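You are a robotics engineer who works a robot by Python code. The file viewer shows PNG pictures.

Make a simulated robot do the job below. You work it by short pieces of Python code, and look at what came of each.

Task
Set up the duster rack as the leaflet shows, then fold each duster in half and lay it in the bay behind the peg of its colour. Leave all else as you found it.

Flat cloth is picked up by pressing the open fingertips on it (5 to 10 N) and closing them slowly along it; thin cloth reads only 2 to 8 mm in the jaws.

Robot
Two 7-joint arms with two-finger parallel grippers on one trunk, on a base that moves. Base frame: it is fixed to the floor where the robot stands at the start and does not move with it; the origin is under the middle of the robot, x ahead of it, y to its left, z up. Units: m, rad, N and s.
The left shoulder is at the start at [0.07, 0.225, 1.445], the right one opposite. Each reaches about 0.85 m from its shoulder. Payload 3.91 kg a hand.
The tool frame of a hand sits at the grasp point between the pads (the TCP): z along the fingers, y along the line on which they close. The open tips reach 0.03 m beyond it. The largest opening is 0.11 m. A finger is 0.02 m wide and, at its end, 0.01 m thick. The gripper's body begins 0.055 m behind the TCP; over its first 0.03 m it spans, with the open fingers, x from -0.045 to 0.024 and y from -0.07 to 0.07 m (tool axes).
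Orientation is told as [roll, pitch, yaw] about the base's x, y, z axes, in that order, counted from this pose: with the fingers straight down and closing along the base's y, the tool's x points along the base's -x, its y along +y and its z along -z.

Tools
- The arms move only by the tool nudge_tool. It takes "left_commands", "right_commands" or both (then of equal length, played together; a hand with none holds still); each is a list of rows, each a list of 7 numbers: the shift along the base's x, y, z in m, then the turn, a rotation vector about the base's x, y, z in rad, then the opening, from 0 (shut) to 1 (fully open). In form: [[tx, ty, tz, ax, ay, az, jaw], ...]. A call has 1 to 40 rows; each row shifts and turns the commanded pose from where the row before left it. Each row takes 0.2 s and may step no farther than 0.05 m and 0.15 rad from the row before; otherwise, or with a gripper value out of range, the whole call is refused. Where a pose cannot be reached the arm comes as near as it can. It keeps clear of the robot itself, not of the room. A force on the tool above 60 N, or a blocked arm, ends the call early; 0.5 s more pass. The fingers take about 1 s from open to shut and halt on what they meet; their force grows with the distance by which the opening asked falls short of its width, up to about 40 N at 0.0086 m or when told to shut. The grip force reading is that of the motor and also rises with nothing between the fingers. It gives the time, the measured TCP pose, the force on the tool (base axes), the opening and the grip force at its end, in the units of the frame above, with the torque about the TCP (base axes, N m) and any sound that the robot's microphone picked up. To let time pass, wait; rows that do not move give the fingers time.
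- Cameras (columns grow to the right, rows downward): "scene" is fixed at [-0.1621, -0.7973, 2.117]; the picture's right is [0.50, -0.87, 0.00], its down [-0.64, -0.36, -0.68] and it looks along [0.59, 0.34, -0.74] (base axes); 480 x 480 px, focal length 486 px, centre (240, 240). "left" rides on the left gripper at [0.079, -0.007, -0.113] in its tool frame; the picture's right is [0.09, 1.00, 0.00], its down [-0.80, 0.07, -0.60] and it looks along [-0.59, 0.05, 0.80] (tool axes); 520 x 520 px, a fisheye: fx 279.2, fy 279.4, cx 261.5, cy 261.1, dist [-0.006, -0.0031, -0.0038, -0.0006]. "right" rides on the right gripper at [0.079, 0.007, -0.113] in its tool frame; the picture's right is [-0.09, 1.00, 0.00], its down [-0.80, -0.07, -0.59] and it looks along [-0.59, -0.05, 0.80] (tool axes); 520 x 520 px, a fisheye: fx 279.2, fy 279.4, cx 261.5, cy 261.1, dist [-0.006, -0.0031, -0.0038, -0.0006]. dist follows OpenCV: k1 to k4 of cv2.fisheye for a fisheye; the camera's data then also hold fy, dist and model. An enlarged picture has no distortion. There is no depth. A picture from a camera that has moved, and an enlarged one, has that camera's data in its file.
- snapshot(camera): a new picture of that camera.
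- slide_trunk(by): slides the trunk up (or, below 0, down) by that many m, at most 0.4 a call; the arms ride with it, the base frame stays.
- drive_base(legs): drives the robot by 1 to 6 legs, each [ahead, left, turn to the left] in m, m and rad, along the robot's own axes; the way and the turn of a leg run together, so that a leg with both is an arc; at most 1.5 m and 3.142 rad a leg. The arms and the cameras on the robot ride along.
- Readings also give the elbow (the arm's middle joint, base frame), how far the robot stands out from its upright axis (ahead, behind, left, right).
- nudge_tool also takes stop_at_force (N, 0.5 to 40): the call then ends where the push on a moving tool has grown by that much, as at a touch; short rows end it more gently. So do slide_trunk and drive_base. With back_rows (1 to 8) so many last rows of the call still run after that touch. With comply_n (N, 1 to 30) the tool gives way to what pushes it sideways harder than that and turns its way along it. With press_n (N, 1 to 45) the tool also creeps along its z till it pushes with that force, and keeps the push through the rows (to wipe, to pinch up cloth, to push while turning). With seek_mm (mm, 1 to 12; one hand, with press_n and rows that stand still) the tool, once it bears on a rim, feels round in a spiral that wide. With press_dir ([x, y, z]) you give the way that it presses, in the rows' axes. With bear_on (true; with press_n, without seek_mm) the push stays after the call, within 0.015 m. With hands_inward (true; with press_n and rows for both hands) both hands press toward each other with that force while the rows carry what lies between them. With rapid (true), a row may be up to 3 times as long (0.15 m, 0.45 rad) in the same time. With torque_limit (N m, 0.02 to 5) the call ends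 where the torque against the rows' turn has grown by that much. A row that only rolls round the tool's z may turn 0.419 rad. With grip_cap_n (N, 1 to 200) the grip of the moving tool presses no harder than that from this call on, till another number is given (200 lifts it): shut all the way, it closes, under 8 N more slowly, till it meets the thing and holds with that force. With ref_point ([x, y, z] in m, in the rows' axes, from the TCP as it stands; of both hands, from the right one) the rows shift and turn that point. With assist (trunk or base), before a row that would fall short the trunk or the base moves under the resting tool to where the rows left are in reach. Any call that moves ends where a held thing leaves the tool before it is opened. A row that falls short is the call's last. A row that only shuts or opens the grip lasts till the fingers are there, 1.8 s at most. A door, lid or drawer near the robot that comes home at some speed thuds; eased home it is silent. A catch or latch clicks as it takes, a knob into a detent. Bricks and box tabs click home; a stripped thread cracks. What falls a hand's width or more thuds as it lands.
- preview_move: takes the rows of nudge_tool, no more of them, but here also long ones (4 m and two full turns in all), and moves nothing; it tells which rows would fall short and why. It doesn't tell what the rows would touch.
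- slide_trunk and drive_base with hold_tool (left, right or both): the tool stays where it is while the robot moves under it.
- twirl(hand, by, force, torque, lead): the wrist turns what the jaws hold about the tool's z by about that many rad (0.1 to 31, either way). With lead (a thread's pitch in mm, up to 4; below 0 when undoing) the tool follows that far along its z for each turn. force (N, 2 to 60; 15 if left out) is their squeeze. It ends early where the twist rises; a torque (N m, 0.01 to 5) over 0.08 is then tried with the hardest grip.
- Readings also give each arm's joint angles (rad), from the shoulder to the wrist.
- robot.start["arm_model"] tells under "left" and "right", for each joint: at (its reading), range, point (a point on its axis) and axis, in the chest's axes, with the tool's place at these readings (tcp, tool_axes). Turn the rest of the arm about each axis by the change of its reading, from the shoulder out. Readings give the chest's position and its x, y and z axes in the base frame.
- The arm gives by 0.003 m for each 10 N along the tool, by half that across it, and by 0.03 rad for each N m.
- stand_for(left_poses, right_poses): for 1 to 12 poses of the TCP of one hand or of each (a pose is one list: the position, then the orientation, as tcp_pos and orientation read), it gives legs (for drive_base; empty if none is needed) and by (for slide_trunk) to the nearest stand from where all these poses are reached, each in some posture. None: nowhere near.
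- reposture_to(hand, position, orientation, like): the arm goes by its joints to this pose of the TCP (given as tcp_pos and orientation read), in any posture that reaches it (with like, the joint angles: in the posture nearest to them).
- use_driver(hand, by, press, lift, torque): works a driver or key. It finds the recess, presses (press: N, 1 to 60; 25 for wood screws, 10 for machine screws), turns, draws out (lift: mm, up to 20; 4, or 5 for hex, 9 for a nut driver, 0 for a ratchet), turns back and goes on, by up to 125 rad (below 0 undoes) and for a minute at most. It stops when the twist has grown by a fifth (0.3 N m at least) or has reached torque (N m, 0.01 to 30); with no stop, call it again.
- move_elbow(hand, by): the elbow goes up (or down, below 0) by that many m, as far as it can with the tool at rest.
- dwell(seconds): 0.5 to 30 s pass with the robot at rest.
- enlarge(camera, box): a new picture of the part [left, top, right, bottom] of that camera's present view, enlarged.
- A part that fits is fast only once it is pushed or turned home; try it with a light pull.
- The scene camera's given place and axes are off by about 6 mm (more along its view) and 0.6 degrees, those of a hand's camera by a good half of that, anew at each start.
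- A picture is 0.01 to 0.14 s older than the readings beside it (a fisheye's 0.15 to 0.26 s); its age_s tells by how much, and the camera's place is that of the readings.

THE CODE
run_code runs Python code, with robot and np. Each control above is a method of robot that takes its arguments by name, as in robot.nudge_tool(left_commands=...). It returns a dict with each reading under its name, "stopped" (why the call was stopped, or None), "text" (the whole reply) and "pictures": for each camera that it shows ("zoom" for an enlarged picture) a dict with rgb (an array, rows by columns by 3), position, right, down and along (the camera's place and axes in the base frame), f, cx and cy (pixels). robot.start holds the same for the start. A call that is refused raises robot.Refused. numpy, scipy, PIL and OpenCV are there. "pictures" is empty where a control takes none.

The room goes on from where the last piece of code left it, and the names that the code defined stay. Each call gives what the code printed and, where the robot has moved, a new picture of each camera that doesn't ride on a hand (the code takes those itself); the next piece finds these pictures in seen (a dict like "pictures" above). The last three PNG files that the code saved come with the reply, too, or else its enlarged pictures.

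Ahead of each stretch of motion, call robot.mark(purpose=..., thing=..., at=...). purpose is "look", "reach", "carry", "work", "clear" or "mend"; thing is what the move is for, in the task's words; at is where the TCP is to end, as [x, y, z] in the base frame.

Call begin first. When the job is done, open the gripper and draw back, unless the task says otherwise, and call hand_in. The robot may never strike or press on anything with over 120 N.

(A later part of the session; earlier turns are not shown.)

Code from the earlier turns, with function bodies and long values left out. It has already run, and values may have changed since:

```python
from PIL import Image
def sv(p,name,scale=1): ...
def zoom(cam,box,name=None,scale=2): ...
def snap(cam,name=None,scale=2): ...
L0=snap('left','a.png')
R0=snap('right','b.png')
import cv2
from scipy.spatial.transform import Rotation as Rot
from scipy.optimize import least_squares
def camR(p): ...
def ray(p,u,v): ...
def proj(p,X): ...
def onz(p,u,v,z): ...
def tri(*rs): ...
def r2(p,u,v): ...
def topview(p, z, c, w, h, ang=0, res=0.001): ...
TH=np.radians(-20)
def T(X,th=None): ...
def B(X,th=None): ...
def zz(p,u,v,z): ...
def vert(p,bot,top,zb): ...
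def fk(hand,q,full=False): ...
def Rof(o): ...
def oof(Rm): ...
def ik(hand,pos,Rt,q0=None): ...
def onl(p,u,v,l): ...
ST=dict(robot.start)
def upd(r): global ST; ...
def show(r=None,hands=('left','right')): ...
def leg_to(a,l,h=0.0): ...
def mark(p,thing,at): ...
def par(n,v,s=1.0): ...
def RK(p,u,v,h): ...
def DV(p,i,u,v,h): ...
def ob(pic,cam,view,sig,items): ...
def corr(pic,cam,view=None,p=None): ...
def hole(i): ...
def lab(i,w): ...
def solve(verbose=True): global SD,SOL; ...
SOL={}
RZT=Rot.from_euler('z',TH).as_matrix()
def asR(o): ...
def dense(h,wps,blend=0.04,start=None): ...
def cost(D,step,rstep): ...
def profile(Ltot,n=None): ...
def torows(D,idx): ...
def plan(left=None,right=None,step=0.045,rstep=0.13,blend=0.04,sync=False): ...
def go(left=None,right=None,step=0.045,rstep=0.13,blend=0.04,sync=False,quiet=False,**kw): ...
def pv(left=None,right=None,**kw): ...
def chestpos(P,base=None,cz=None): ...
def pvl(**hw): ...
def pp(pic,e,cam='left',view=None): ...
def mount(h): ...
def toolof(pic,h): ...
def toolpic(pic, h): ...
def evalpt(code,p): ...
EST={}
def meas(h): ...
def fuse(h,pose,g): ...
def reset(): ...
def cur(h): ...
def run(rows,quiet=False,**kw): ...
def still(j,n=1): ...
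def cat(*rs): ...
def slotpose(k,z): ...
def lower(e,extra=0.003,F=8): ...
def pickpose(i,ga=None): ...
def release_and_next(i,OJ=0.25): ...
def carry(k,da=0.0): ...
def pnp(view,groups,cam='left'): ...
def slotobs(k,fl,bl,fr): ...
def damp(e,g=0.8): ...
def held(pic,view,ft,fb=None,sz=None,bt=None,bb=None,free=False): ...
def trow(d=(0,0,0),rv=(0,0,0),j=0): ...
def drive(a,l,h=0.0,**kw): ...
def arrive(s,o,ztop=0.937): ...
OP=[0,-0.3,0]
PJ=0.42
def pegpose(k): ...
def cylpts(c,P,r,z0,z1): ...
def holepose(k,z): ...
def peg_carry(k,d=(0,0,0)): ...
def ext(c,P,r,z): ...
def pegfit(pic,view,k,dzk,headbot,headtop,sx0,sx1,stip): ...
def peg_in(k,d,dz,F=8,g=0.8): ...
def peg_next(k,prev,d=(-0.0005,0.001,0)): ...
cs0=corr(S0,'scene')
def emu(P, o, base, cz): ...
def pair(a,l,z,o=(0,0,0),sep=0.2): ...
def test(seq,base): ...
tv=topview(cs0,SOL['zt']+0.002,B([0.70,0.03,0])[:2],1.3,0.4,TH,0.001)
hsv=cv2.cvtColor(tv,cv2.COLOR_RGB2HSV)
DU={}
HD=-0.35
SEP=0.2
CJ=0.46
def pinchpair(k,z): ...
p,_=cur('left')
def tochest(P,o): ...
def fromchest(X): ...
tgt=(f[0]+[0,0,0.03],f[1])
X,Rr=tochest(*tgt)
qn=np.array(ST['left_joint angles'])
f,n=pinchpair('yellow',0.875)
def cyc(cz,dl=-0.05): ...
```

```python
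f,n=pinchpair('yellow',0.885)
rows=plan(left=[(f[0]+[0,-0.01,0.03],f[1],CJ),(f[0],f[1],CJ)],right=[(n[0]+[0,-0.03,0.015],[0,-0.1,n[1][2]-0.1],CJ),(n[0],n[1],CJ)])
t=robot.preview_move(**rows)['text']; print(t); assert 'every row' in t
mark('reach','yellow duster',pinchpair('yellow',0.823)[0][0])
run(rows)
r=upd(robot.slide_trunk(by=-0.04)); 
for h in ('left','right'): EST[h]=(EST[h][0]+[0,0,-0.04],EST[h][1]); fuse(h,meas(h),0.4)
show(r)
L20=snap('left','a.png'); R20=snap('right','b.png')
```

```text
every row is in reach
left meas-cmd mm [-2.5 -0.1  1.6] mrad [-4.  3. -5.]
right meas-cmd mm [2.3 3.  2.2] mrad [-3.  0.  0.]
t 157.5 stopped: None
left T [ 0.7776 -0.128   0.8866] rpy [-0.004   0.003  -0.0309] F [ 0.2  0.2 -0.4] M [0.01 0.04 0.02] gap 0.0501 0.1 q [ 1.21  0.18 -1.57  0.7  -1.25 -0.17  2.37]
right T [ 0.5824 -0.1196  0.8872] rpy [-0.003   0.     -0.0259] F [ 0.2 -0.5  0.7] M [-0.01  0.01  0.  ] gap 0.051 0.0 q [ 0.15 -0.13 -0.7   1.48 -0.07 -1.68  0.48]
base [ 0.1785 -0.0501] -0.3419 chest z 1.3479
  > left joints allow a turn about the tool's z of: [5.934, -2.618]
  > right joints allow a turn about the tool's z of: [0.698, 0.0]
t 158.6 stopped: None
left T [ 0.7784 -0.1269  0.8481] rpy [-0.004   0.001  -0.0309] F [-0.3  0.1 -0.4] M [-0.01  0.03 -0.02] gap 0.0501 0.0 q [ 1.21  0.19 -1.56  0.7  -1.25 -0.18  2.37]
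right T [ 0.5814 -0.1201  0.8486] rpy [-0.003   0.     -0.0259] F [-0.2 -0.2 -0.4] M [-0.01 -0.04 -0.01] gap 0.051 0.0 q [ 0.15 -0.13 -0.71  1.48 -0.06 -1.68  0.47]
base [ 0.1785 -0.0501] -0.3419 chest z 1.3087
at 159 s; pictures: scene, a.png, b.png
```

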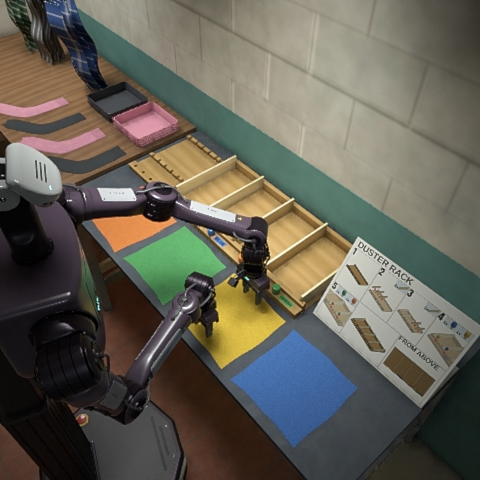

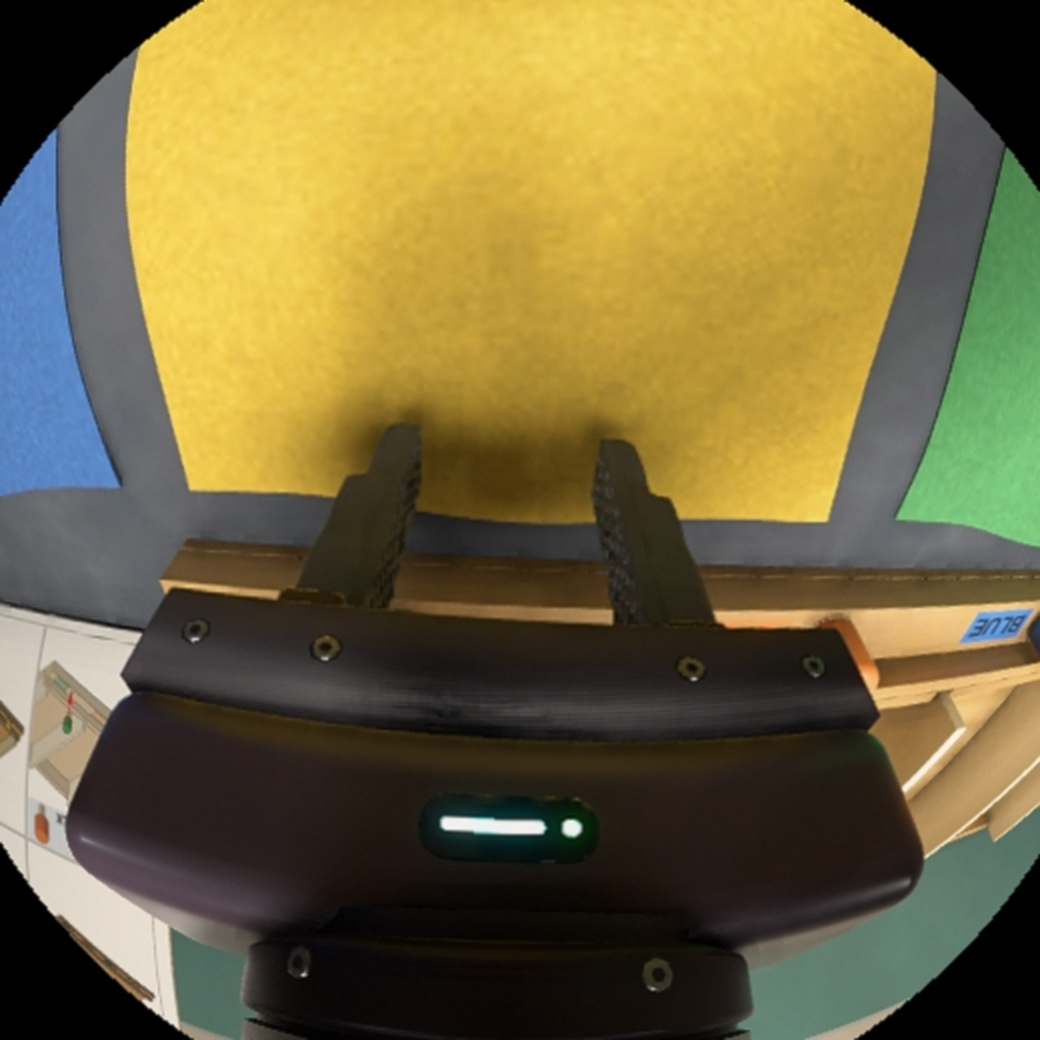

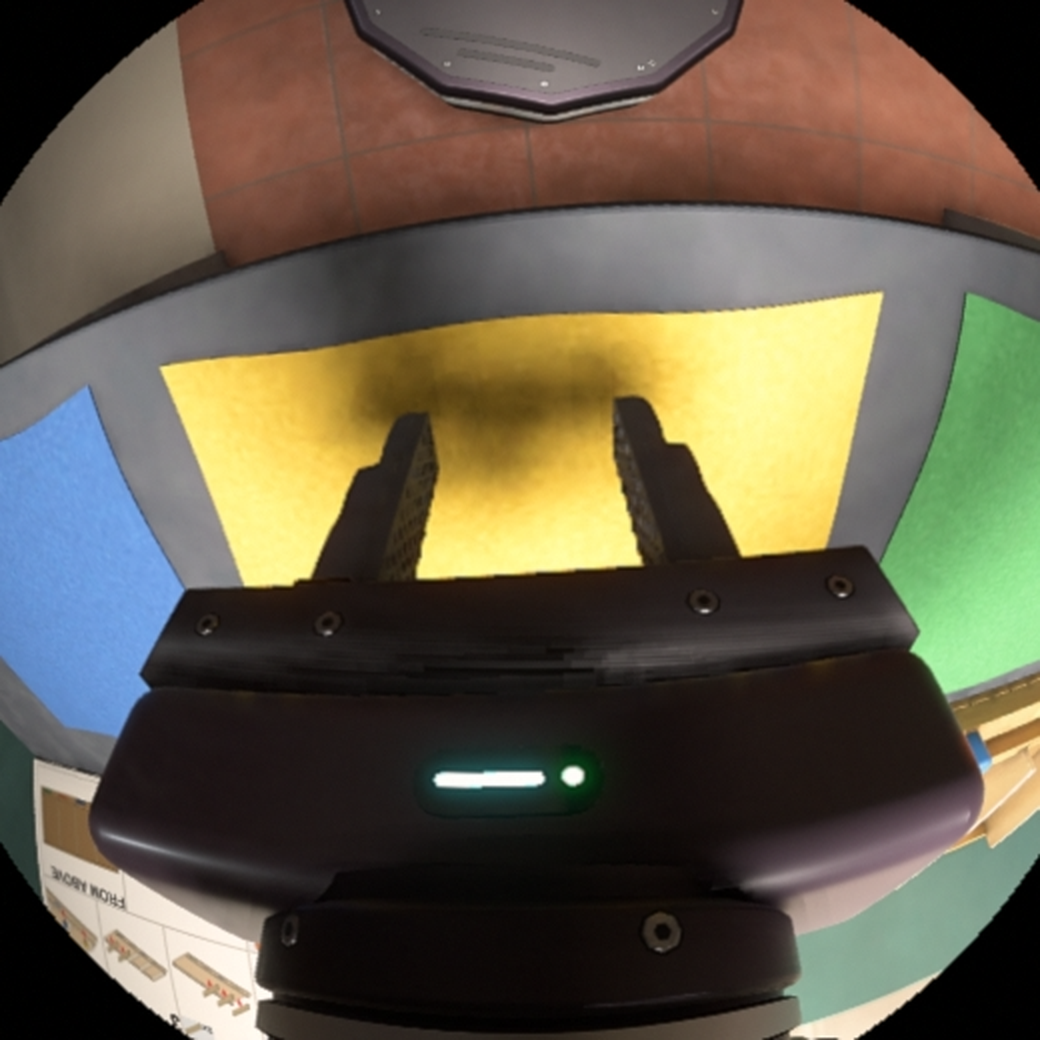

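```python
zc=SOL['zt']+0.002
cl=corr(L20,'left'); cr=corr(R20,'right')
print('BR',T(onz(cl,190/2,490/2,zc)),'BL',T(onz(cl,828/2,521/2,zc)),'FR',T(onz(cr,160/2,367/2,zc)),'FL',T(onz(cr,883/2,292/2,zc)))
print('tips r',T(onz(cr,428/2,413/2,0.8186)),T(onz(cr,614/2,398/2,0.8186)),'tips l',T(onz(cl,420/2,426/2,0.8181)),T(onz(cl,600/2,438/2,0.8181)))
f,n=pinchpair('yellow',0.829)
mark('work','yellow duster',pinchpair('yellow',0.823)[0][0])
go(left=[(f[0],f[1],CJ)],right=[(n[0],n[1],CJ)],step=0.012)
r=run({'left_commands':still(CJ,5),'right_commands':still(CJ,5)},press_n=7)
```

```text
BR [ 0.8079 -0.2575  0.7933] BL [0.808  0.0042 0.7933] FR [ 0.5464 -0.2514  0.7933] FL [0.5463 0.0068 0.7933]
tips r [ 0.5708 -0.1472  0.8186] [ 0.5718 -0.0943  0.8186] tips l [ 0.7659 -0.1542  0.8181] [ 0.7669 -0.1022  0.8181]
left meas-cmd mm [ 0.9 -1.9 -1.2] mrad [3. 3. 2.]
right meas-cmd mm [ 1.4  0.3 -0.6] mrad [-3.  0.  0.]
t 159.9 stopped: None
left T [ 0.781  -0.1298  0.8278] rpy [ 0.003   0.003  -0.0239] F [-0.5 -0.2 -0.5] M [ 0.   -0.03  0.  ] gap 0.0501 0.1 q [ 1.19  0.13 -1.58  0.58 -1.22 -0.16  2.32]
right T [ 0.5816 -0.1223  0.8284] rpy [-0.003   0.     -0.0259] F [ 0.8 -0.4  0.7] M [0.02 0.02 0.  ] gap 0.051 0.1 q [ 0.15 -0.13 -0.71  1.44 -0.06 -1.63  0.46]
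base [ 0.1785 -0.0501] -0.3419 chest z 1.3081
  > left joints allow a turn about the tool's z of: [5.934, -2.618]
  > right joints allow a turn about the tool's z of: [0.698, -0.175]
left meas-cmd mm [-0.8 -1.  -6.9] mrad [ 1. -1.  1.]
right meas-cmd mm [ 0.3 -0.6 -7.6] mrad [-2. -2.  0.]
t 161.6 stopped: None
left T [ 0.7796 -0.1294  0.8218] rpy [ 0.002   0.     -0.0249] F [-1.6  2.5  9.2] M [ 0.01 -0.02  0.02] gap 0.0501 0.0 q [ 1.18  0.09 -1.59  0.52 -1.2  -0.14  2.29]
right T [ 0.5808 -0.1231  0.8212] rpy [-0.003  -0.002  -0.0259] F [-1.  -1.   5.2] M [0.03 0.07 0.03] gap 0.0497 0.0 q [ 0.15 -0.13 -0.7   1.41 -0.06 -1.61  0.46]
base [ 0.1785 -0.0501] -0.3419 chest z 1.3076
  > left joints allow a turn about the tool's z of: [5.934, -2.793]
  > right joints allow a turn about the tool's z of: [0.349, -0.349]
at 162 s; pictures: scene
```

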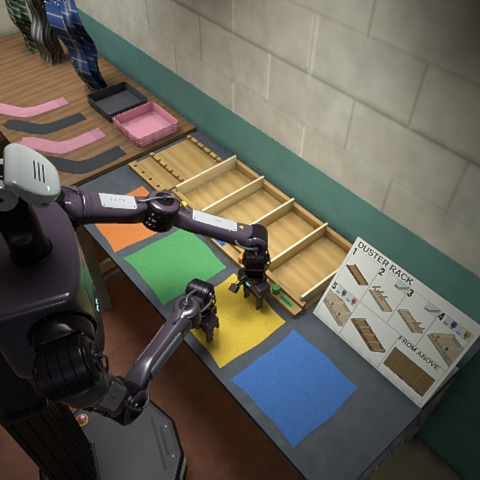

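```python
cl_rows=[[0,0,0,0,0,0,float(j)] for j in np.linspace(CJ,0,11)[1:]]+still(0,3)
r=run({'left_commands':cl_rows,'right_commands':cl_rows},press_n=7)
L21=snap('left','a.png'); R21=snap('right','b.png'); S21=zoom('scene',[160,250,300,390],'c.png')
```

```text
left meas-cmd mm [0.2 0.2 0. ] mrad [ 2.  2. -1.]
right meas-cmd mm [1.  0.8 0. ] mrad [ 5. -0. -1.]
t 166.9 stopped: None
left T [ 0.7797 -0.1292  0.8218] rpy [ 0.004   0.002  -0.0259] F [-0.7  2.5  7.1] M [ 0.07 -0.05  0.02] gap 0.0021 40.6 q [ 1.18  0.1  -1.59  0.52 -1.2  -0.15  2.29]
right T [ 0.5818 -0.1223  0.8212] rpy [ 0.002  -0.002  -0.0269] F [-0.1 -0.6  5.2] M [0.01 0.04 0.01] gap 0.0024 24.2 q [ 0.15 -0.13 -0.7   1.41 -0.06 -1.61  0.46]
base [ 0.1785 -0.0501] -0.3419 chest z 1.3075
  > left joints allow a turn about the tool's z of: [5.934, -2.793]
  > right joints allow a turn about the tool's z of: [0.349, -0.524]
at 167 s; pictures: scene, a.png, b.png, c.png
```

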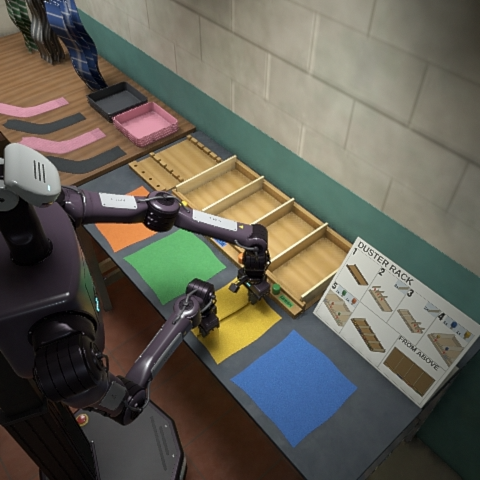

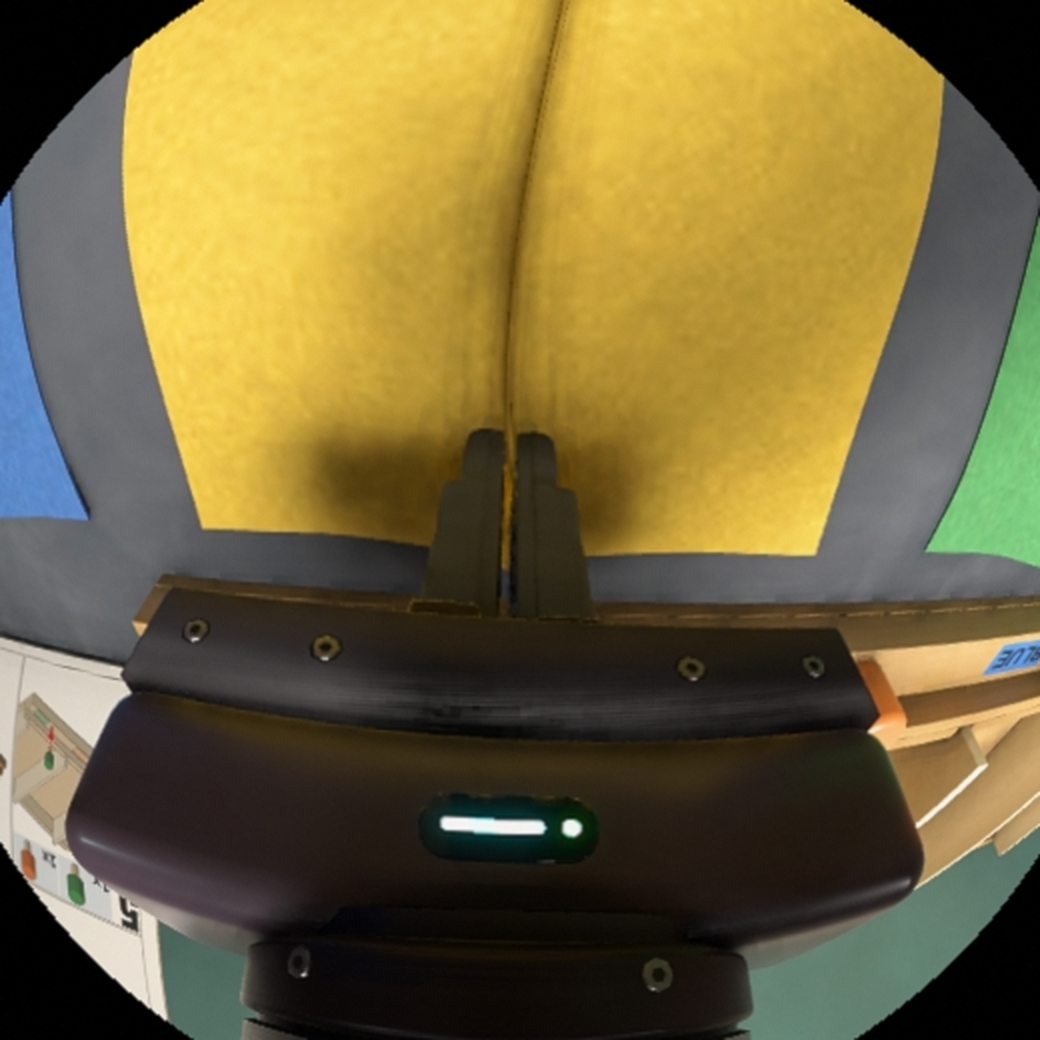

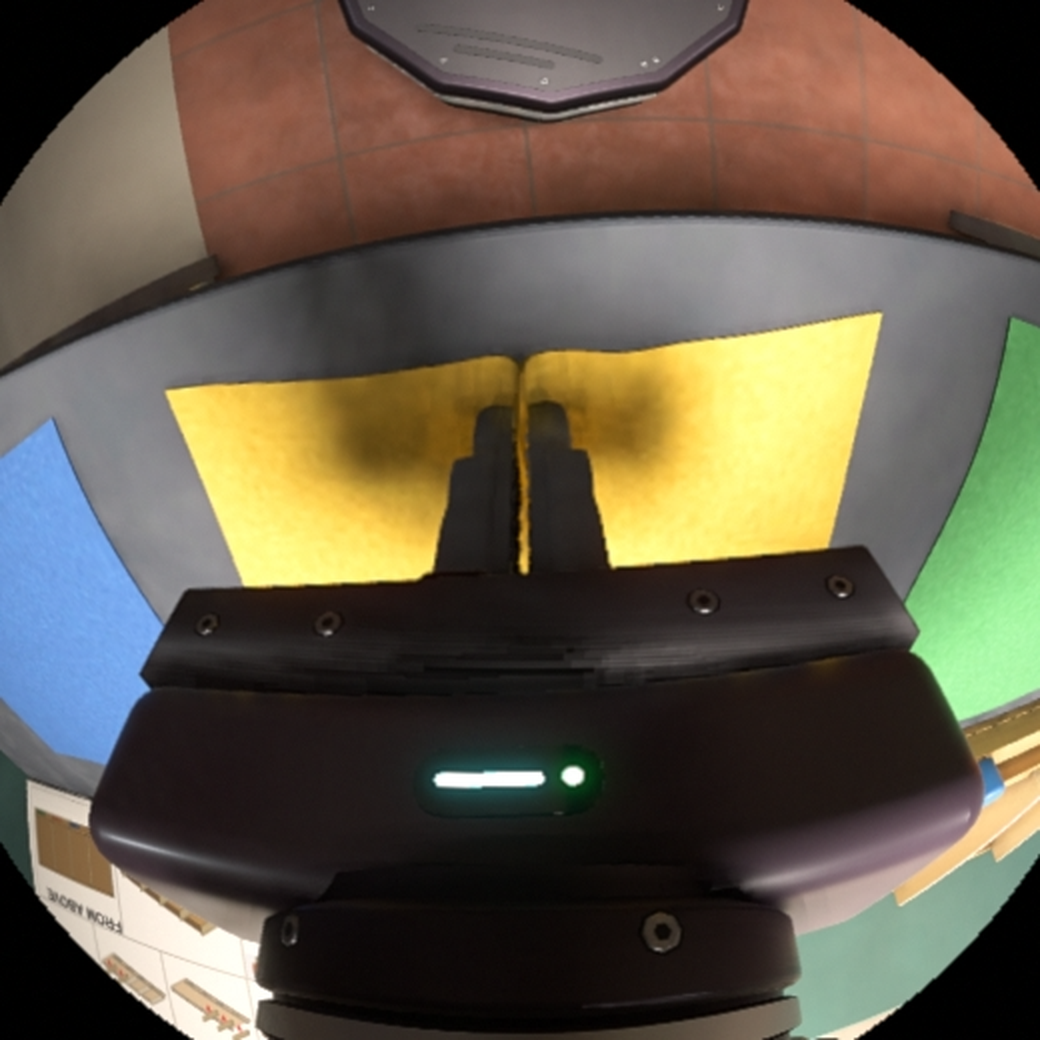

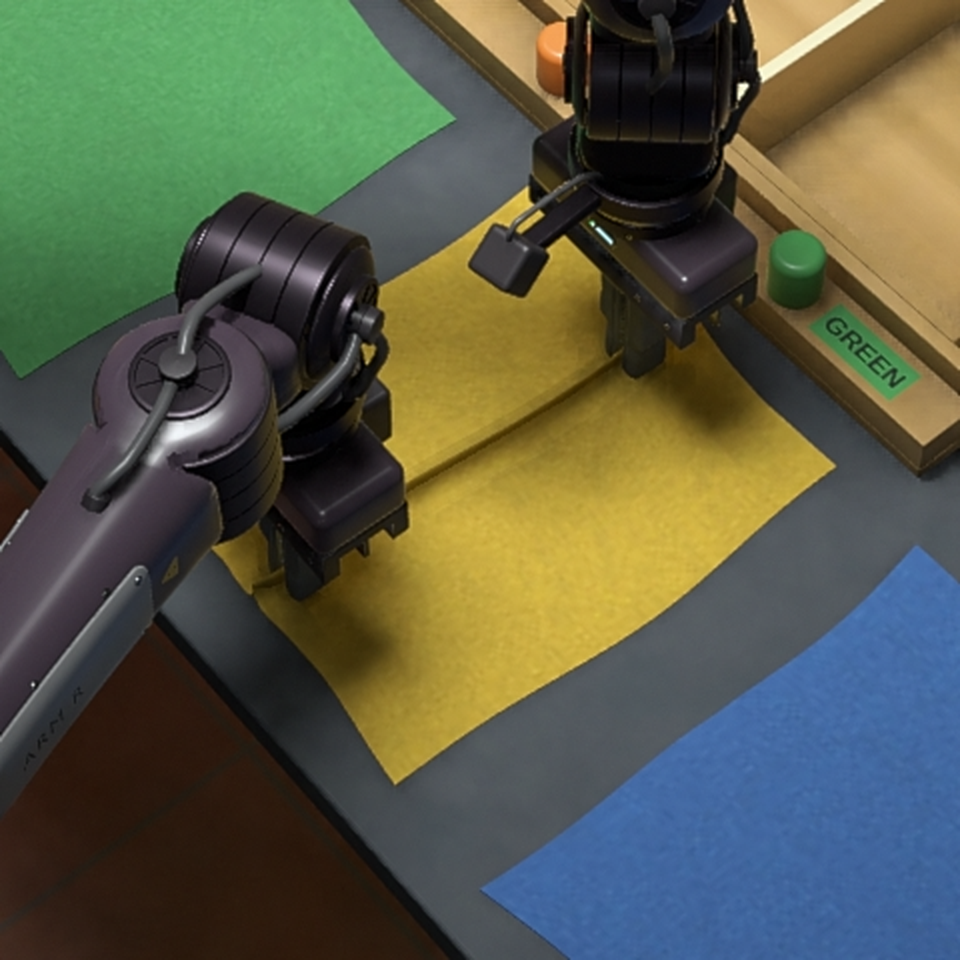

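```python
cl=corr(L21,'left'); cr=corr(R21,'right')
print('BR',T(onz(cl,202/2,528/2,zc)),'BL',T(onz(cl,817/2,554/2,zc)),'FR',T(onz(cr,165/2,390/2,zc)),'FL',T(onz(cr,881/2,313/2,zc)))
def pairat(a,l,z,j=0,roll=0,sep=None):
    sep=sep or SEPH; o=[roll,0,0]
    return ([a+sep/2,l,z],o,j),([a-sep/2,l,z],o,j)
def both(ws): return dict(left=[w[0] for w in ws],right=[w[1] for w in ws])
def lift():
    global SEPH
    (pl,Rl),(pr_,Rr_)=cur('left'),cur('right'); SEPH=float(np.linalg.norm(pl-pr_))
    EST['left']=(pl-[0,0,0.003],Rl); EST['right']=(pr_-[0,0,0.0025],Rr_)
    c=(pl+pr_)/2
    ws=[(([pl[0],pl[1],0.91],Rl,0),([pr_[0],pr_[1],0.91],Rr_,0)),pairat(c[0]+0.03,c[1]-0.08,1.02)]
    rows=plan(**both(ws),step=0.022,blend=0.035,sync=True); t=robot.preview_move(**rows)['text']; print(len(rows['left_commands']),t)
    assert 'every row' in t
    return run(rows)
a,l,_=DU['yellow']; mark('work','yellow duster',[a+0.13,l-0.08,1.02])
r=lift()
L22=snap('left','a.png'); R22=snap('right','b.png'); S22=zoom('scene',[190,230,330,370],'c.png')
```

```text
BR [ 0.809  -0.2374  0.7933] BL [ 0.8088 -0.015   0.7933] FR [ 0.5464 -0.2297  0.7933] FL [ 0.5462 -0.0114  0.7933]
13 right hand would fall short: row 4, 5, 6, 7, 8, 9, 10, 11, 12, 13 (row 4: the arm would meet the robot's body; short by 0.008 m and 0.0 rad; another posture of the arm reaches the last pose; with assist the robot looks for a place from which the rows are in reach)
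Traceback (most recent call last):
  File "code78", line 18, in <module>
    r=lift()
  File "code78", line 15, in lift
    assert 'every row' in t
           ^^^^^^^^^^^^^^^^
AssertionError
at 167 s; pictures: scene
```

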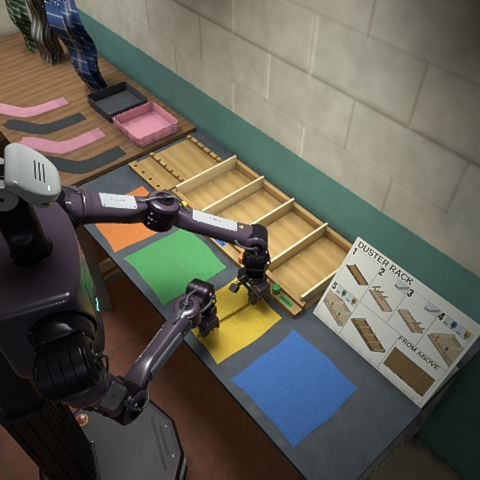

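```python
print(T(ST['right_elbow']))
r=upd(robot.move_elbow(hand='right',by=0.12)); show(r); print(T(r['right_elbow'])); reset()
(pl,Rl),(pr_,Rr_)=cur('left'),cur('right'); SEPH=float(np.linalg.norm(pl-pr_)); c=(pl+pr_)/2
ws=[(([pl[0],pl[1],0.91],Rl,0),([pr_[0],pr_[1],0.91],Rr_,0)),pairat(c[0]+0.03,c[1]-0.08,1.02)]
pv(**both(ws),step=0.022,blend=0.035,sync=True)
```

```text
[ 0.2438 -0.2561  1.0161]
t 167.4 stopped: None
left T [ 0.7797 -0.1292  0.8218] rpy [ 0.004   0.002  -0.0259] F [-0.7  2.7  6.7] M [ 0.05 -0.01  0.02] gap 0.0021 39.6 q [ 1.18  0.1  -1.59  0.52 -1.2  -0.15  2.29]
right T [ 0.5818 -0.1223  0.8212] rpy [ 0.002  -0.002  -0.0269] F [-0.4 -1.2  5.1] M [-0.02  0.05  0.  ] gap 0.0024 24.9 q [ 0.15 -0.13 -0.7   1.41 -0.06 -1.61  0.46]
base [ 0.1785 -0.0501] -0.3419 chest z 1.3075
  > right hand out of reach, approached as far as the arm can: row 1
[ 0.2438 -0.2561  1.0161]
13 rows: right hand would fall short: row 4, 5, 6, 7, 8, 9, 10, 11, 12, 13 (row 4: the arm would meet the robot's body; short by 0.008 m and 0.0 rad; another posture of the arm reaches the last pose; with assist the robot looks for a place from which the rows are in reach)
at 167 s; pictures: scene
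```

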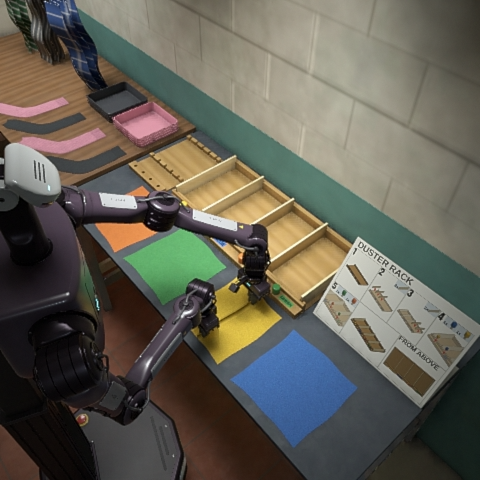

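```python
b=T([*ST['robot x, y, heading'][:2],0]); cz0=ST['chest position'][2]
def rel(da,dl,z,cz,pl_=0,pr2=0):
    f,n=pair(b[0]+da,b[1]+dl,z+cz0-cz,sep=SEPH); return (f[0],[0,pl_,0]),(n[0],[0,pr2,0])
def tst(name,ws):
    t=pvl(left=[w[0] for w in ws],right=[w[1] for w in ws]); print(name,[x[:140] for x in t.split('\n')])
print(c-b)
for dl in (-0.08,-0.12,-0.16):
  for da in (0.50,0.53,0.55):
    out=[]
    for dz in (-0.46,-0.44,-0.42,-0.40,-0.38,-0.36):
        t=pvl(**{'left':[rel(da,dl,cz0-0.47,cz0)[0],rel(da,dl,cz0+dz,cz0)[0]],'right':[rel(da,dl,cz0-0.47,cz0)[1],rel(da,dl,cz0+dz,cz0)[1]]})
        out.append('ok' if 'every' in t else ('L' if 'left hand' in t else '')+('R' if 'right hand' in t else ''))
    print(dl,da,out)
for dl in (-0.02,-0.05,-0.08):
    out=[]
    for dz in (-0.48,-0.50,-0.52,-0.54):
        t=pvl(left=[rel(0.53,dl,cz0+dz,cz0)[0]],right=[rel(0.53,dl,cz0+dz,cz0)[1]]); out.append('ok' if 'every' in t else ('L' if 'left hand' in t else '')+('R' if 'right hand' in t else ''))
    print('low',dl,out)
for pt in (0.15,0.3,0.45):
    tst(pt,[rel(0.50,-0.08,0.88,cz0,0,-pt/2),rel(0.53,-0.14,0.94,cz0,0,-pt),rel(0.53,-0.16,1.015,cz0,0,-pt)])
```

```text
[ 0.5023 -0.0757  0.8215]
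-0.08 0.5 ['ok', 'ok', 'R', 'R', 'R', 'R']
-0.08 0.53 ['R', 'R', 'R', 'R', 'R', 'R']
-0.08 0.55 ['R', 'R', 'R', 'R', 'R', 'R']
-0.12 0.5 ['ok', 'ok', 'ok', 'R', 'R', 'R']
-0.12 0.53 ['ok', 'R', 'R', 'R', 'R', 'R']
-0.12 0.55 ['R', 'R', 'R', 'R', 'R', 'R']
-0.16 0.5 ['ok', 'R', 'R', 'R', 'R', 'R']
-0.16 0.53 ['ok', 'ok', 'R', 'R', 'R', 'R']
-0.16 0.55 ['L', 'LR', 'LR', 'LR', 'LR', 'LR']
low -0.02 ['R', 'R', 'R', 'R']
low -0.05 ['R', 'R', 'R', 'R']
low -0.08 ['R', 'R', 'R', 'R']
0.15 ["right hand would fall short: row 2, 3 (row 2: the arm would meet the robot's body; short by 0.01 m and 0.0 rad; another posture of the arm r"]
0.3 ["right hand would fall short: row 3 (row 3: the arm would meet the robot's body; short by 0.046 m and 0.0 rad; another posture of the arm rea"]
0.45 ['every row is in reach']
at 167 s; pictures: scene
```

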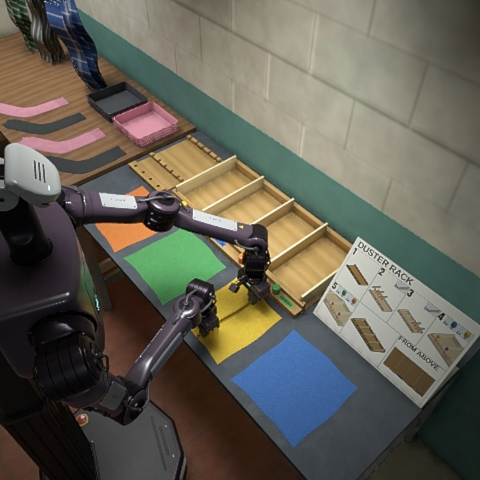

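```python
lay=[rel(0.53,-0.16,0.94,cz0),rel(0.53,-0.10,0.90,cz0),rel(0.53,-0.05,0.835,cz0),rel(0.53,-0.05,0.92,cz0)]
for pt in (0.2,0.3,0.45):
    tst(('A',pt),[rel(0.50,-0.08,0.88,cz0,0,-pt),rel(0.53,-0.08,0.94,cz0,0,-pt),rel(0.53,-0.10,1.015,cz0,0,-pt),rel(0.53,-0.16,1.015,cz0,0,0)]+lay)
    tst(('B',pt),[rel(0.50,-0.08,0.88,cz0,0,-pt/2),rel(0.53,-0.14,0.94,cz0,0,-pt),rel(0.53,-0.16,1.015,cz0,0,-pt)]+lay)
    tst(('C',pt),[rel(0.50,-0.08,0.88,cz0,0,-pt),rel(0.53,-0.16,0.94,cz0,0,-pt),rel(0.53,-0.10,0.90,cz0,0,-pt),rel(0.53,-0.05,0.835,cz0,0,-pt),rel(0.53,-0.05,0.92,cz0,0,-pt)])
qr=np.array(ST['right_joint angles']); X,Rr=fk('right',qr)
for q5 in (-0.4,-0.8,-1.1,0.5):
    def ff(x):
        q=np.r_[x[:4],q5,x[4:]]; p_,R_=fk('right',q); return np.r_[p_-X,0.3*Rot.from_matrix(R_@Rr.T).as_rotvec()]
    s=least_squares(ff,np.r_[qr[:4],qr[5],qr[6]-(q5-qr[4])]); q=np.r_[s.x[:4],q5,s.x[4:]]; print(q.round(2),fk('right',q,True)[2][3],round(s.cost,6))
```

```text
('A', 0.2) ["right hand would fall short: row 3, 4, 5, 6, 7, 8 (row 3: the arm would meet the robot's body; short by 0.045 m and 0.0 rad; another posture"]
('B', 0.2) ["right hand would fall short: row 3, 4, 5, 6, 7 (row 3: the arm would meet the robot's body; short by 0.066 m and 0.0 rad; another posture of"]
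('C', 0.2) ['every row is in reach']
('A', 0.3) ["right hand would fall short: row 3, 4, 5, 6, 7, 8 (row 3: the arm would meet the robot's body; short by 0.01 m and 0.0 rad; another posture "]
('B', 0.3) ["right hand would fall short: row 3, 4, 5, 6, 7 (row 3: the arm would meet the robot's body; short by 0.046 m and 0.0 rad; another posture of"]
('C', 0.3) ['every row is in reach']
('A', 0.45) ["right hand would fall short: row 4, 5, 6, 7, 8 (row 4: the arm would meet the robot's body; short by 0.05 m and 0.367 rad; another posture o"]
('B', 0.45) ["right hand would fall short: row 4, 5, 6, 7 (row 4: the arm would meet the robot's body; short by 0.066 m and 0.401 rad; another posture of "]
('C', 0.45) ['every row is in reach']
[ 0.16 -0.14 -0.63  1.39 -0.4  -1.61  0.73] [ 0.1304 -0.1722 -0.2884] 0.0
[ 0.21 -0.16 -0.57  1.33 -0.8  -1.6   1.07] [ 0.1442 -0.1669 -0.2838] 0.0
[ 0.27 -0.18 -0.54  1.25 -1.1  -1.58  1.35] [ 0.1619 -0.1626 -0.2774] 0.0
[ 0.17 -0.15 -0.81  1.38  0.5  -1.61  0.  ] [ 0.1289 -0.1666 -0.2876] 0.0
at 167 s; pictures: scene
```

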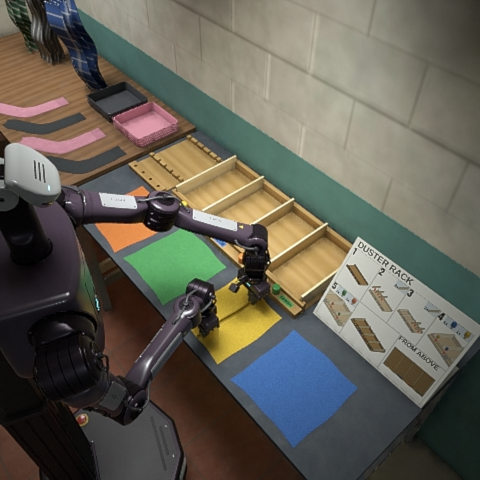

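```python
NP=0.2
def pairat(a,l,z,j=0,roll=0,npitch=None):
    npitch=NP if npitch is None else npitch
    return ([a+SEPH/2,l,z],[roll,0,0],j),([a-SEPH/2-0.02*np.sin(npitch),l,z],[roll,-npitch,0],j)
def trunk(by):
    r=upd(robot.slide_trunk(by=by))
    for h in ('left','right'): EST[h]=(EST[h][0]+[0,0,by],EST[h][1]); fuse(h,meas(h),0.4)
    show(r)
def lift(k):
    global SEPH
    (pl,Rl),(pr_,Rr_)=meas('left'),meas('right'); SEPH=float(np.linalg.norm(pl-pr_))
    EST['left']=(pl-[0,0,0.003],Rl); EST['right']=(pr_-[0,0,0.0025],Rr_)
    c=(pl+pr_)/2; b=T([*ST['robot x, y, heading'][:2],0])
    w0=(([pl[0],pl[1],0.87],Rl,0),([pr_[0]-0.002,pr_[1],0.87],Rot.from_rotvec([0,-0.13,0]).as_matrix()@Rr_,0))
    ws=[w0,pairat(b[0]+0.525,b[1]-0.155,0.94)]
    rows=plan(**both(ws),step=0.02,blend=0.022,sync=True); t=robot.preview_move(**rows)['text']; print(len(rows['left_commands']),t)
    assert 'every row' in t
    mark('work',k+' duster',[b[0]+0.625,b[1]-0.155,1.02])
    run(rows); trunk(0.08)
lift('yellow')
L22=snap('left','a.png'); R22=snap('right','b.png'); S22=zoom('scene',[190,230,330,370],'c.png')
```

```text
10 right hand would fall short: row 9 (row 9: the arm would meet the robot's body; short by 0.006 m and 0.0 rad; another posture of the arm reaches the last pose; with assist the robot looks for a place from which the rows are in reach)
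Traceback (most recent call last):
  File "code82", line 21, in <module>
    lift('yellow')
    ~~~~^^^^^^^^^^
  File "code82", line 18, in lift
    assert 'every row' in t
           ^^^^^^^^^^^^^^^^
AssertionError
at 167 s; pictures: scene
```

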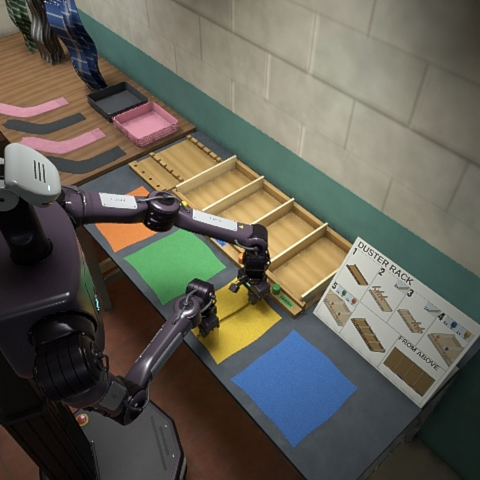

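```python
def lift(k,zc_=1.02):
    global SEPH
    (pl,Rl),(pr_,Rr_)=meas('left'),meas('right'); SEPH=float(np.linalg.norm(pl-pr_))
    EST['left']=(pl-[0,0,0.003],Rl); EST['right']=(pr_-[0,0,0.0025],Rr_)
    c=(pl+pr_)/2; b=T([*ST['robot x, y, heading'][:2],0]); z1=ST['chest position'][2]-0.395
    w0=(([pl[0],pl[1],0.865],Rl,0),([pr_[0]-0.002,pr_[1],0.865],Rot.from_rotvec([0,-0.12,0]).as_matrix()@Rr_,0))
    ws=[w0,pairat(b[0]+0.522,b[1]-0.15,z1)]
    rows=plan(**both(ws),step=0.018,blend=0.02,sync=True); t=robot.preview_move(**rows)['text']; print(len(rows['left_commands']),t)
    assert 'every row' in t
    mark('work',k+' duster',[b[0]+0.625,b[1]-0.15,zc_])
    run(rows); trunk(zc_-z1)
lift('yellow')
L22=snap('left','a.png'); R22=snap('right','b.png'); S22=zoom('scene',[190,230,330,370],'c.png')
```

```text
10 every row is in reach
left meas-cmd mm [ 1.1 -2.4 -1.5] mrad [-6. -4. -1.]
right meas-cmd mm [-2.2 -1.8 -2.5] mrad [-1.  0. -4.]
t 170.0 stopped: None
left T [ 0.8006 -0.2025  0.911 ] rpy [-0.006  -0.004  -0.0009] F [-2.9  0.2  0.3] M [-0.04  0.06  0.01] gap 0.0021 40.7 q [ 1.39 -0.24 -2.24  0.25 -1.19  0.55  2.56]
right T [ 0.5953 -0.2019  0.91  ] rpy [-0.001  -0.2    -0.0039] F [ 1.7 -0.6  0.1] M [-0.01  0.01 -0.02] gap 0.0025 24.8 q [ 0.08 -0.01 -0.56  1.8  -0.11 -1.68  0.34]
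base [ 0.1785 -0.0501] -0.3419 chest z 1.3074
  > left joints allow a turn about the tool's z of: [5.934, -0.349]
  > right joints allow a turn about the tool's z of: [3.665, 0.0]
t 171.8 stopped: None
left T [ 0.8009 -0.2009  1.0172] rpy [ 0.     -0.001  -0.0009] F [-1.1 -0.2  0.4] M [ 0.02  0.04 -0.02] gap 0.0021 40.4 q [ 1.4  -0.24 -2.28  0.26 -1.18  0.57  2.59]
right T [ 0.5952 -0.2015  1.0157] rpy [-0.002  -0.2    -0.0039] F [ 2.3 -0.2 -0.1] M [ 0.02 -0.02  0.  ] gap 0.0025 24.0 q [ 0.08 -0.01 -0.56  1.79 -0.12 -1.67  0.34]
base [ 0.1785 -0.0501] -0.3419 chest z 1.4154
at 173 s; pictures: scene, a.png, b.png, c.png
```

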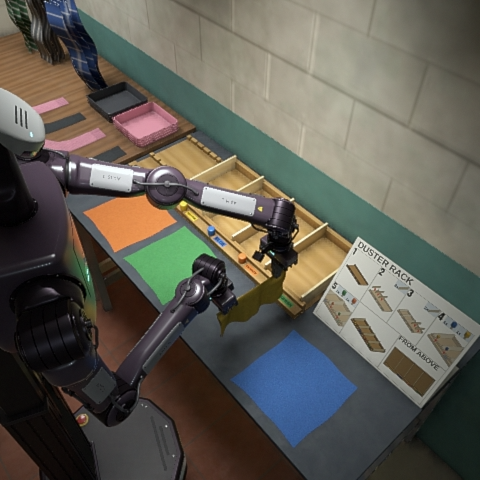

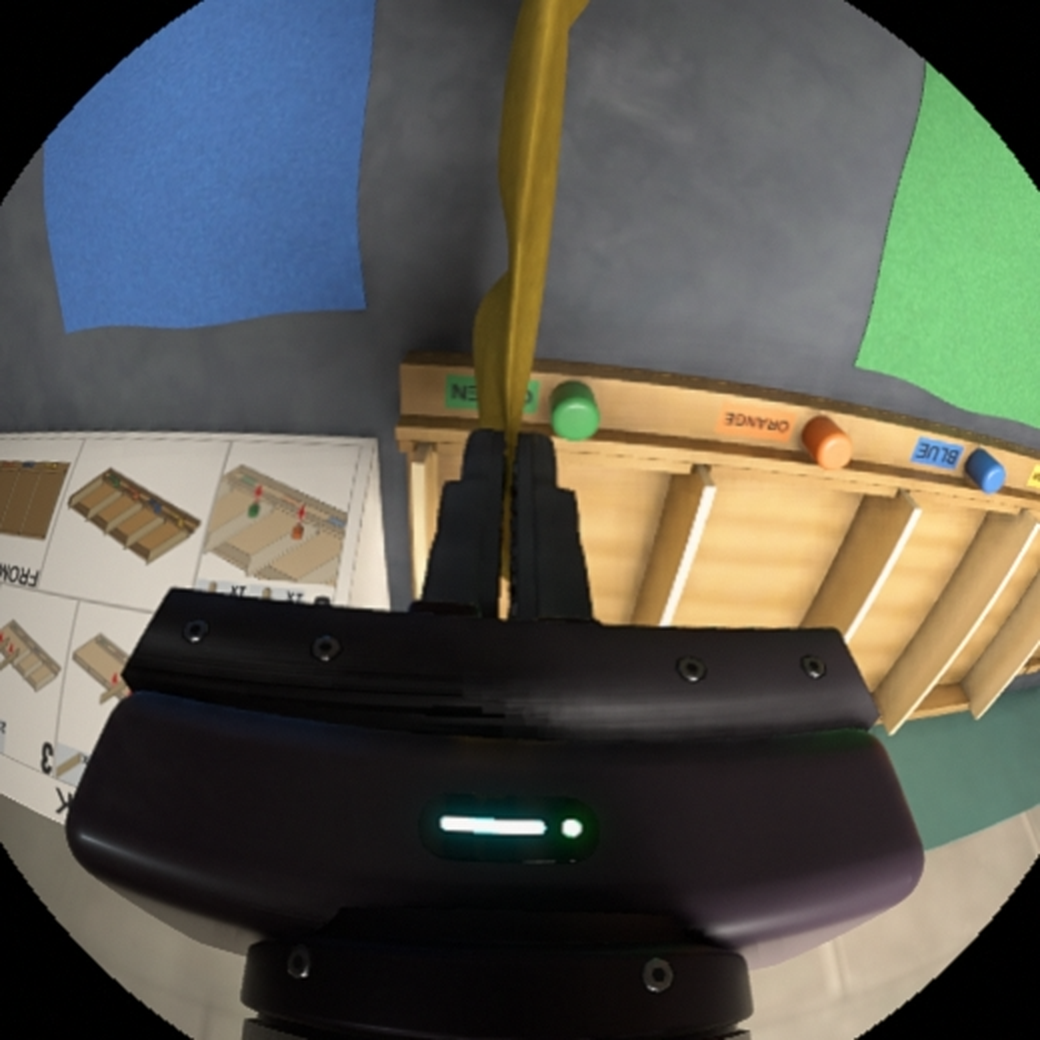

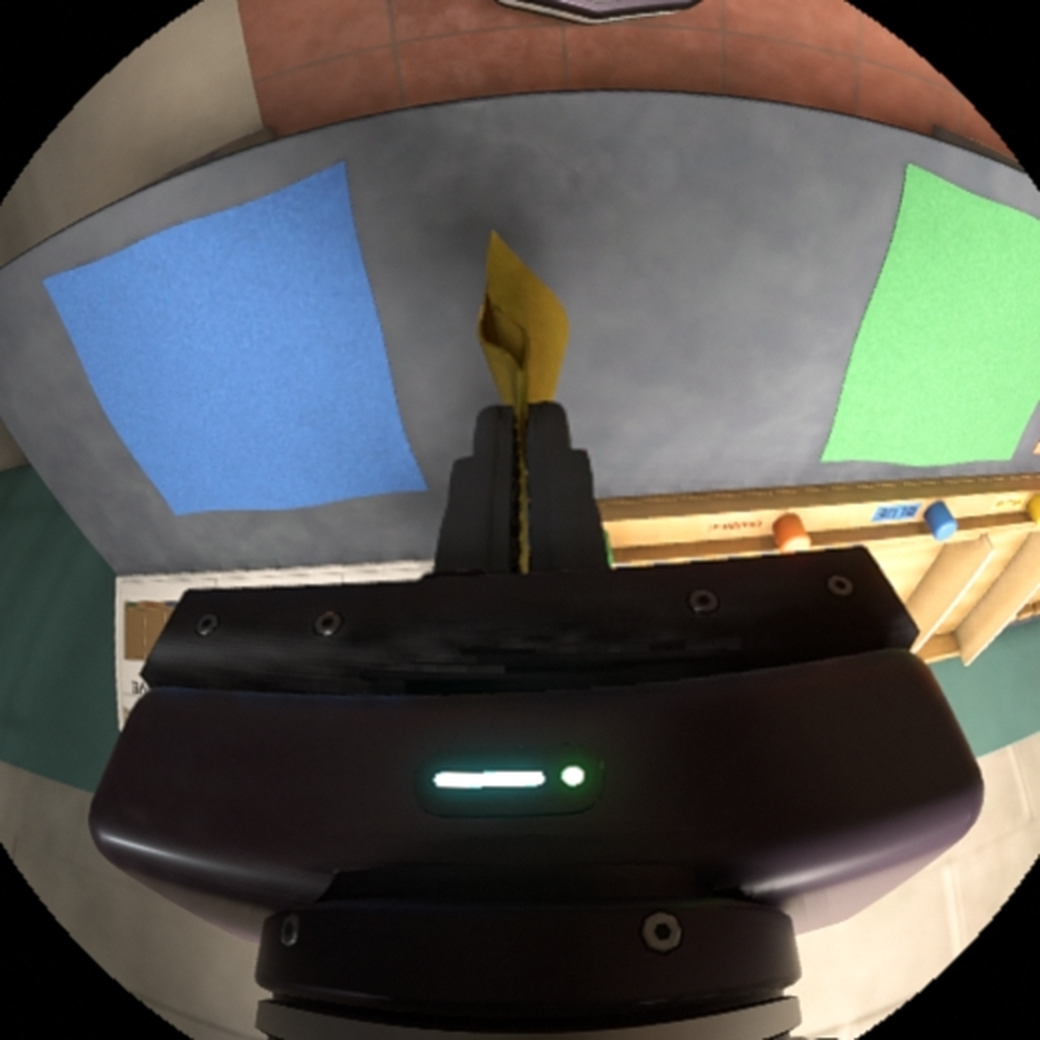

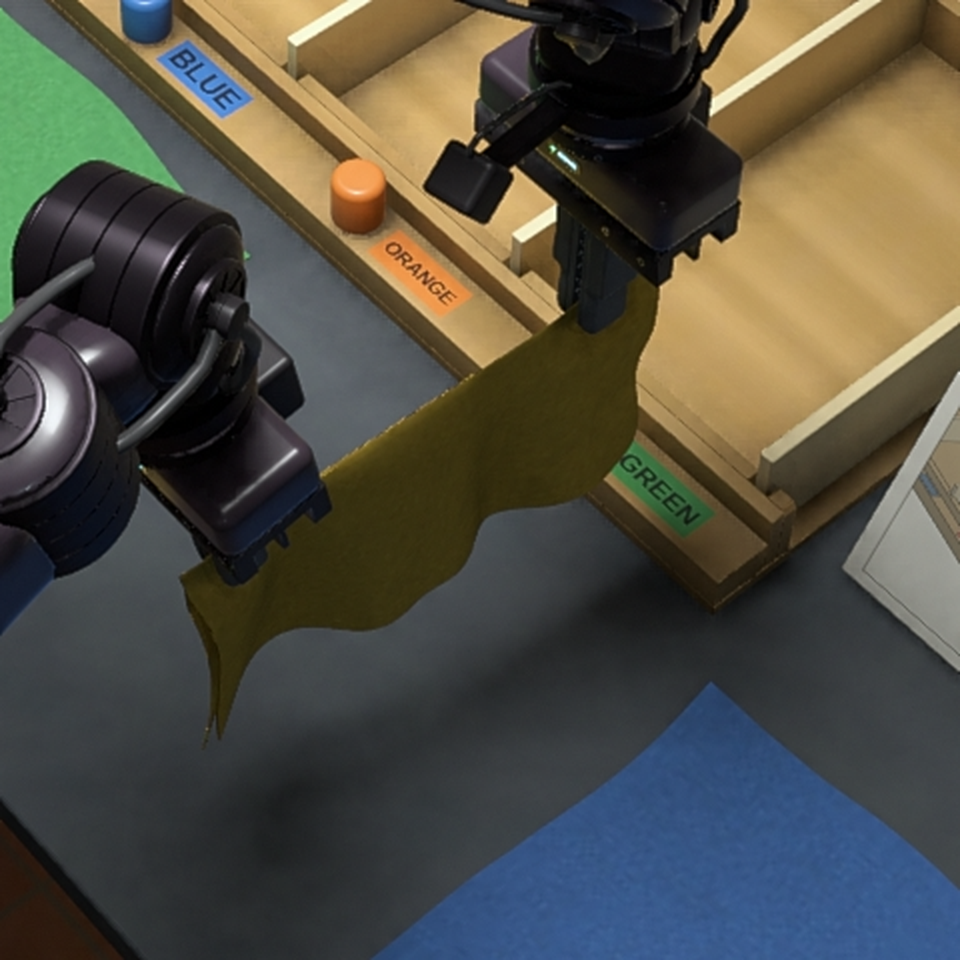

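```python
X,e=tri(r2(corr(S22,'scene'),205,748),r2(corr(R22,'right'),493,230)); print('near bottom corner',T(X),e)
cs=corr(S22,'scene')
for uv in ((182,578),(220,740),(370,632),(490,515),(570,503),(637,430),(657,290)): print(uv,onl(cs,uv[0]/2,uv[1]/2,-0.2015))
ZF=SOL['zt']+SOL['hf']; print('floor',ZF)
LAYP=[(0,0.112),(0.02,0.100),(0.045,0.083),(0.07,0.060),(0.09,0.037),(0.106,0.008)]
def pairat(a,l,z,j=0,npitch=None,fpitch=0,sep=None):
    npitch=NP if npitch is None else npitch; sep=sep or SEPH
    return ([a+sep/2-0.02*np.sin(fpitch),l,z],[0,-fpitch,0],j),([a-sep/2-0.02*np.sin(npitch),l,z],[0,-npitch,0],j)
for ba,dl0,cz,fp in ((0.505,-0.15,1.37,0),(0.505,-0.135,1.37,0),(0.505,-0.135,1.37,0.15),(0.505,-0.15,1.37,0.2),(0.505,-0.15,1.35,0.0)):
    ws=[pairat(1.03,dl0+x,ZF+0.03+h,fpitch=fp) for x,h in LAYP]+[pairat(1.03,dl0+0.106,0.915,fpitch=fp)]
    t=pvl(left=[emu(w[0][0],w[0][1],(ba,0,HD),cz) for w in ws],right=[emu(w[1][0],w[1][1],(ba,0,HD),cz) for w in ws]); print(ba,dl0,cz,fp,[x[:150] for x in t.split('\n')])
```

```text
near bottom corner [ 0.5748 -0.2107  0.8786] [0.0003519083382000486, 0.00035190833820029606]
(182, 578) [ 0.574  -0.2015  0.9974]
(220, 740) [ 0.5904 -0.2015  0.8573]
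(370, 632) [ 0.6763 -0.2015  0.857 ]
(490, 515) [ 0.747  -0.2015  0.8822]
(570, 503) [ 0.7993 -0.2015  0.8438]
(637, 430) [ 0.8403 -0.2015  0.8649]
(657, 290) [ 0.842  -0.2015  0.9672]
floor 0.8009423416349255
0.505 -0.15 1.37 0 ['every row is in reach']
0.505 -0.135 1.37 0 ['every row is in reach']
0.505 -0.135 1.37 0.15 ['every row is in reach']
0.505 -0.15 1.37 0.2 ['every row is in reach']
0.505 -0.15 1.35 0.0 ['every row is in reach']
at 173 s; pictures: scene
```

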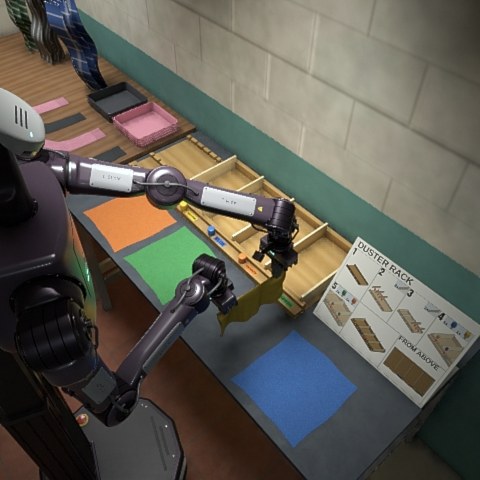

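```python
ZG=zoom('scene',[70,240,150,320],'a.png')
Image.fromarray(L0['rgb']).crop((240,140,380,300)).resize((980,1120),Image.LANCZOS).point(lambda v:min(255,v*2)).save('b.png')
Image.fromarray(R0['rgb']).crop((360,160,510,310)).resize((1050,1050),Image.LANCZOS).point(lambda v:min(255,v*2)).save('c.png')
```

```text
at 173 s; pictures: a.png, b.png, c.png
```

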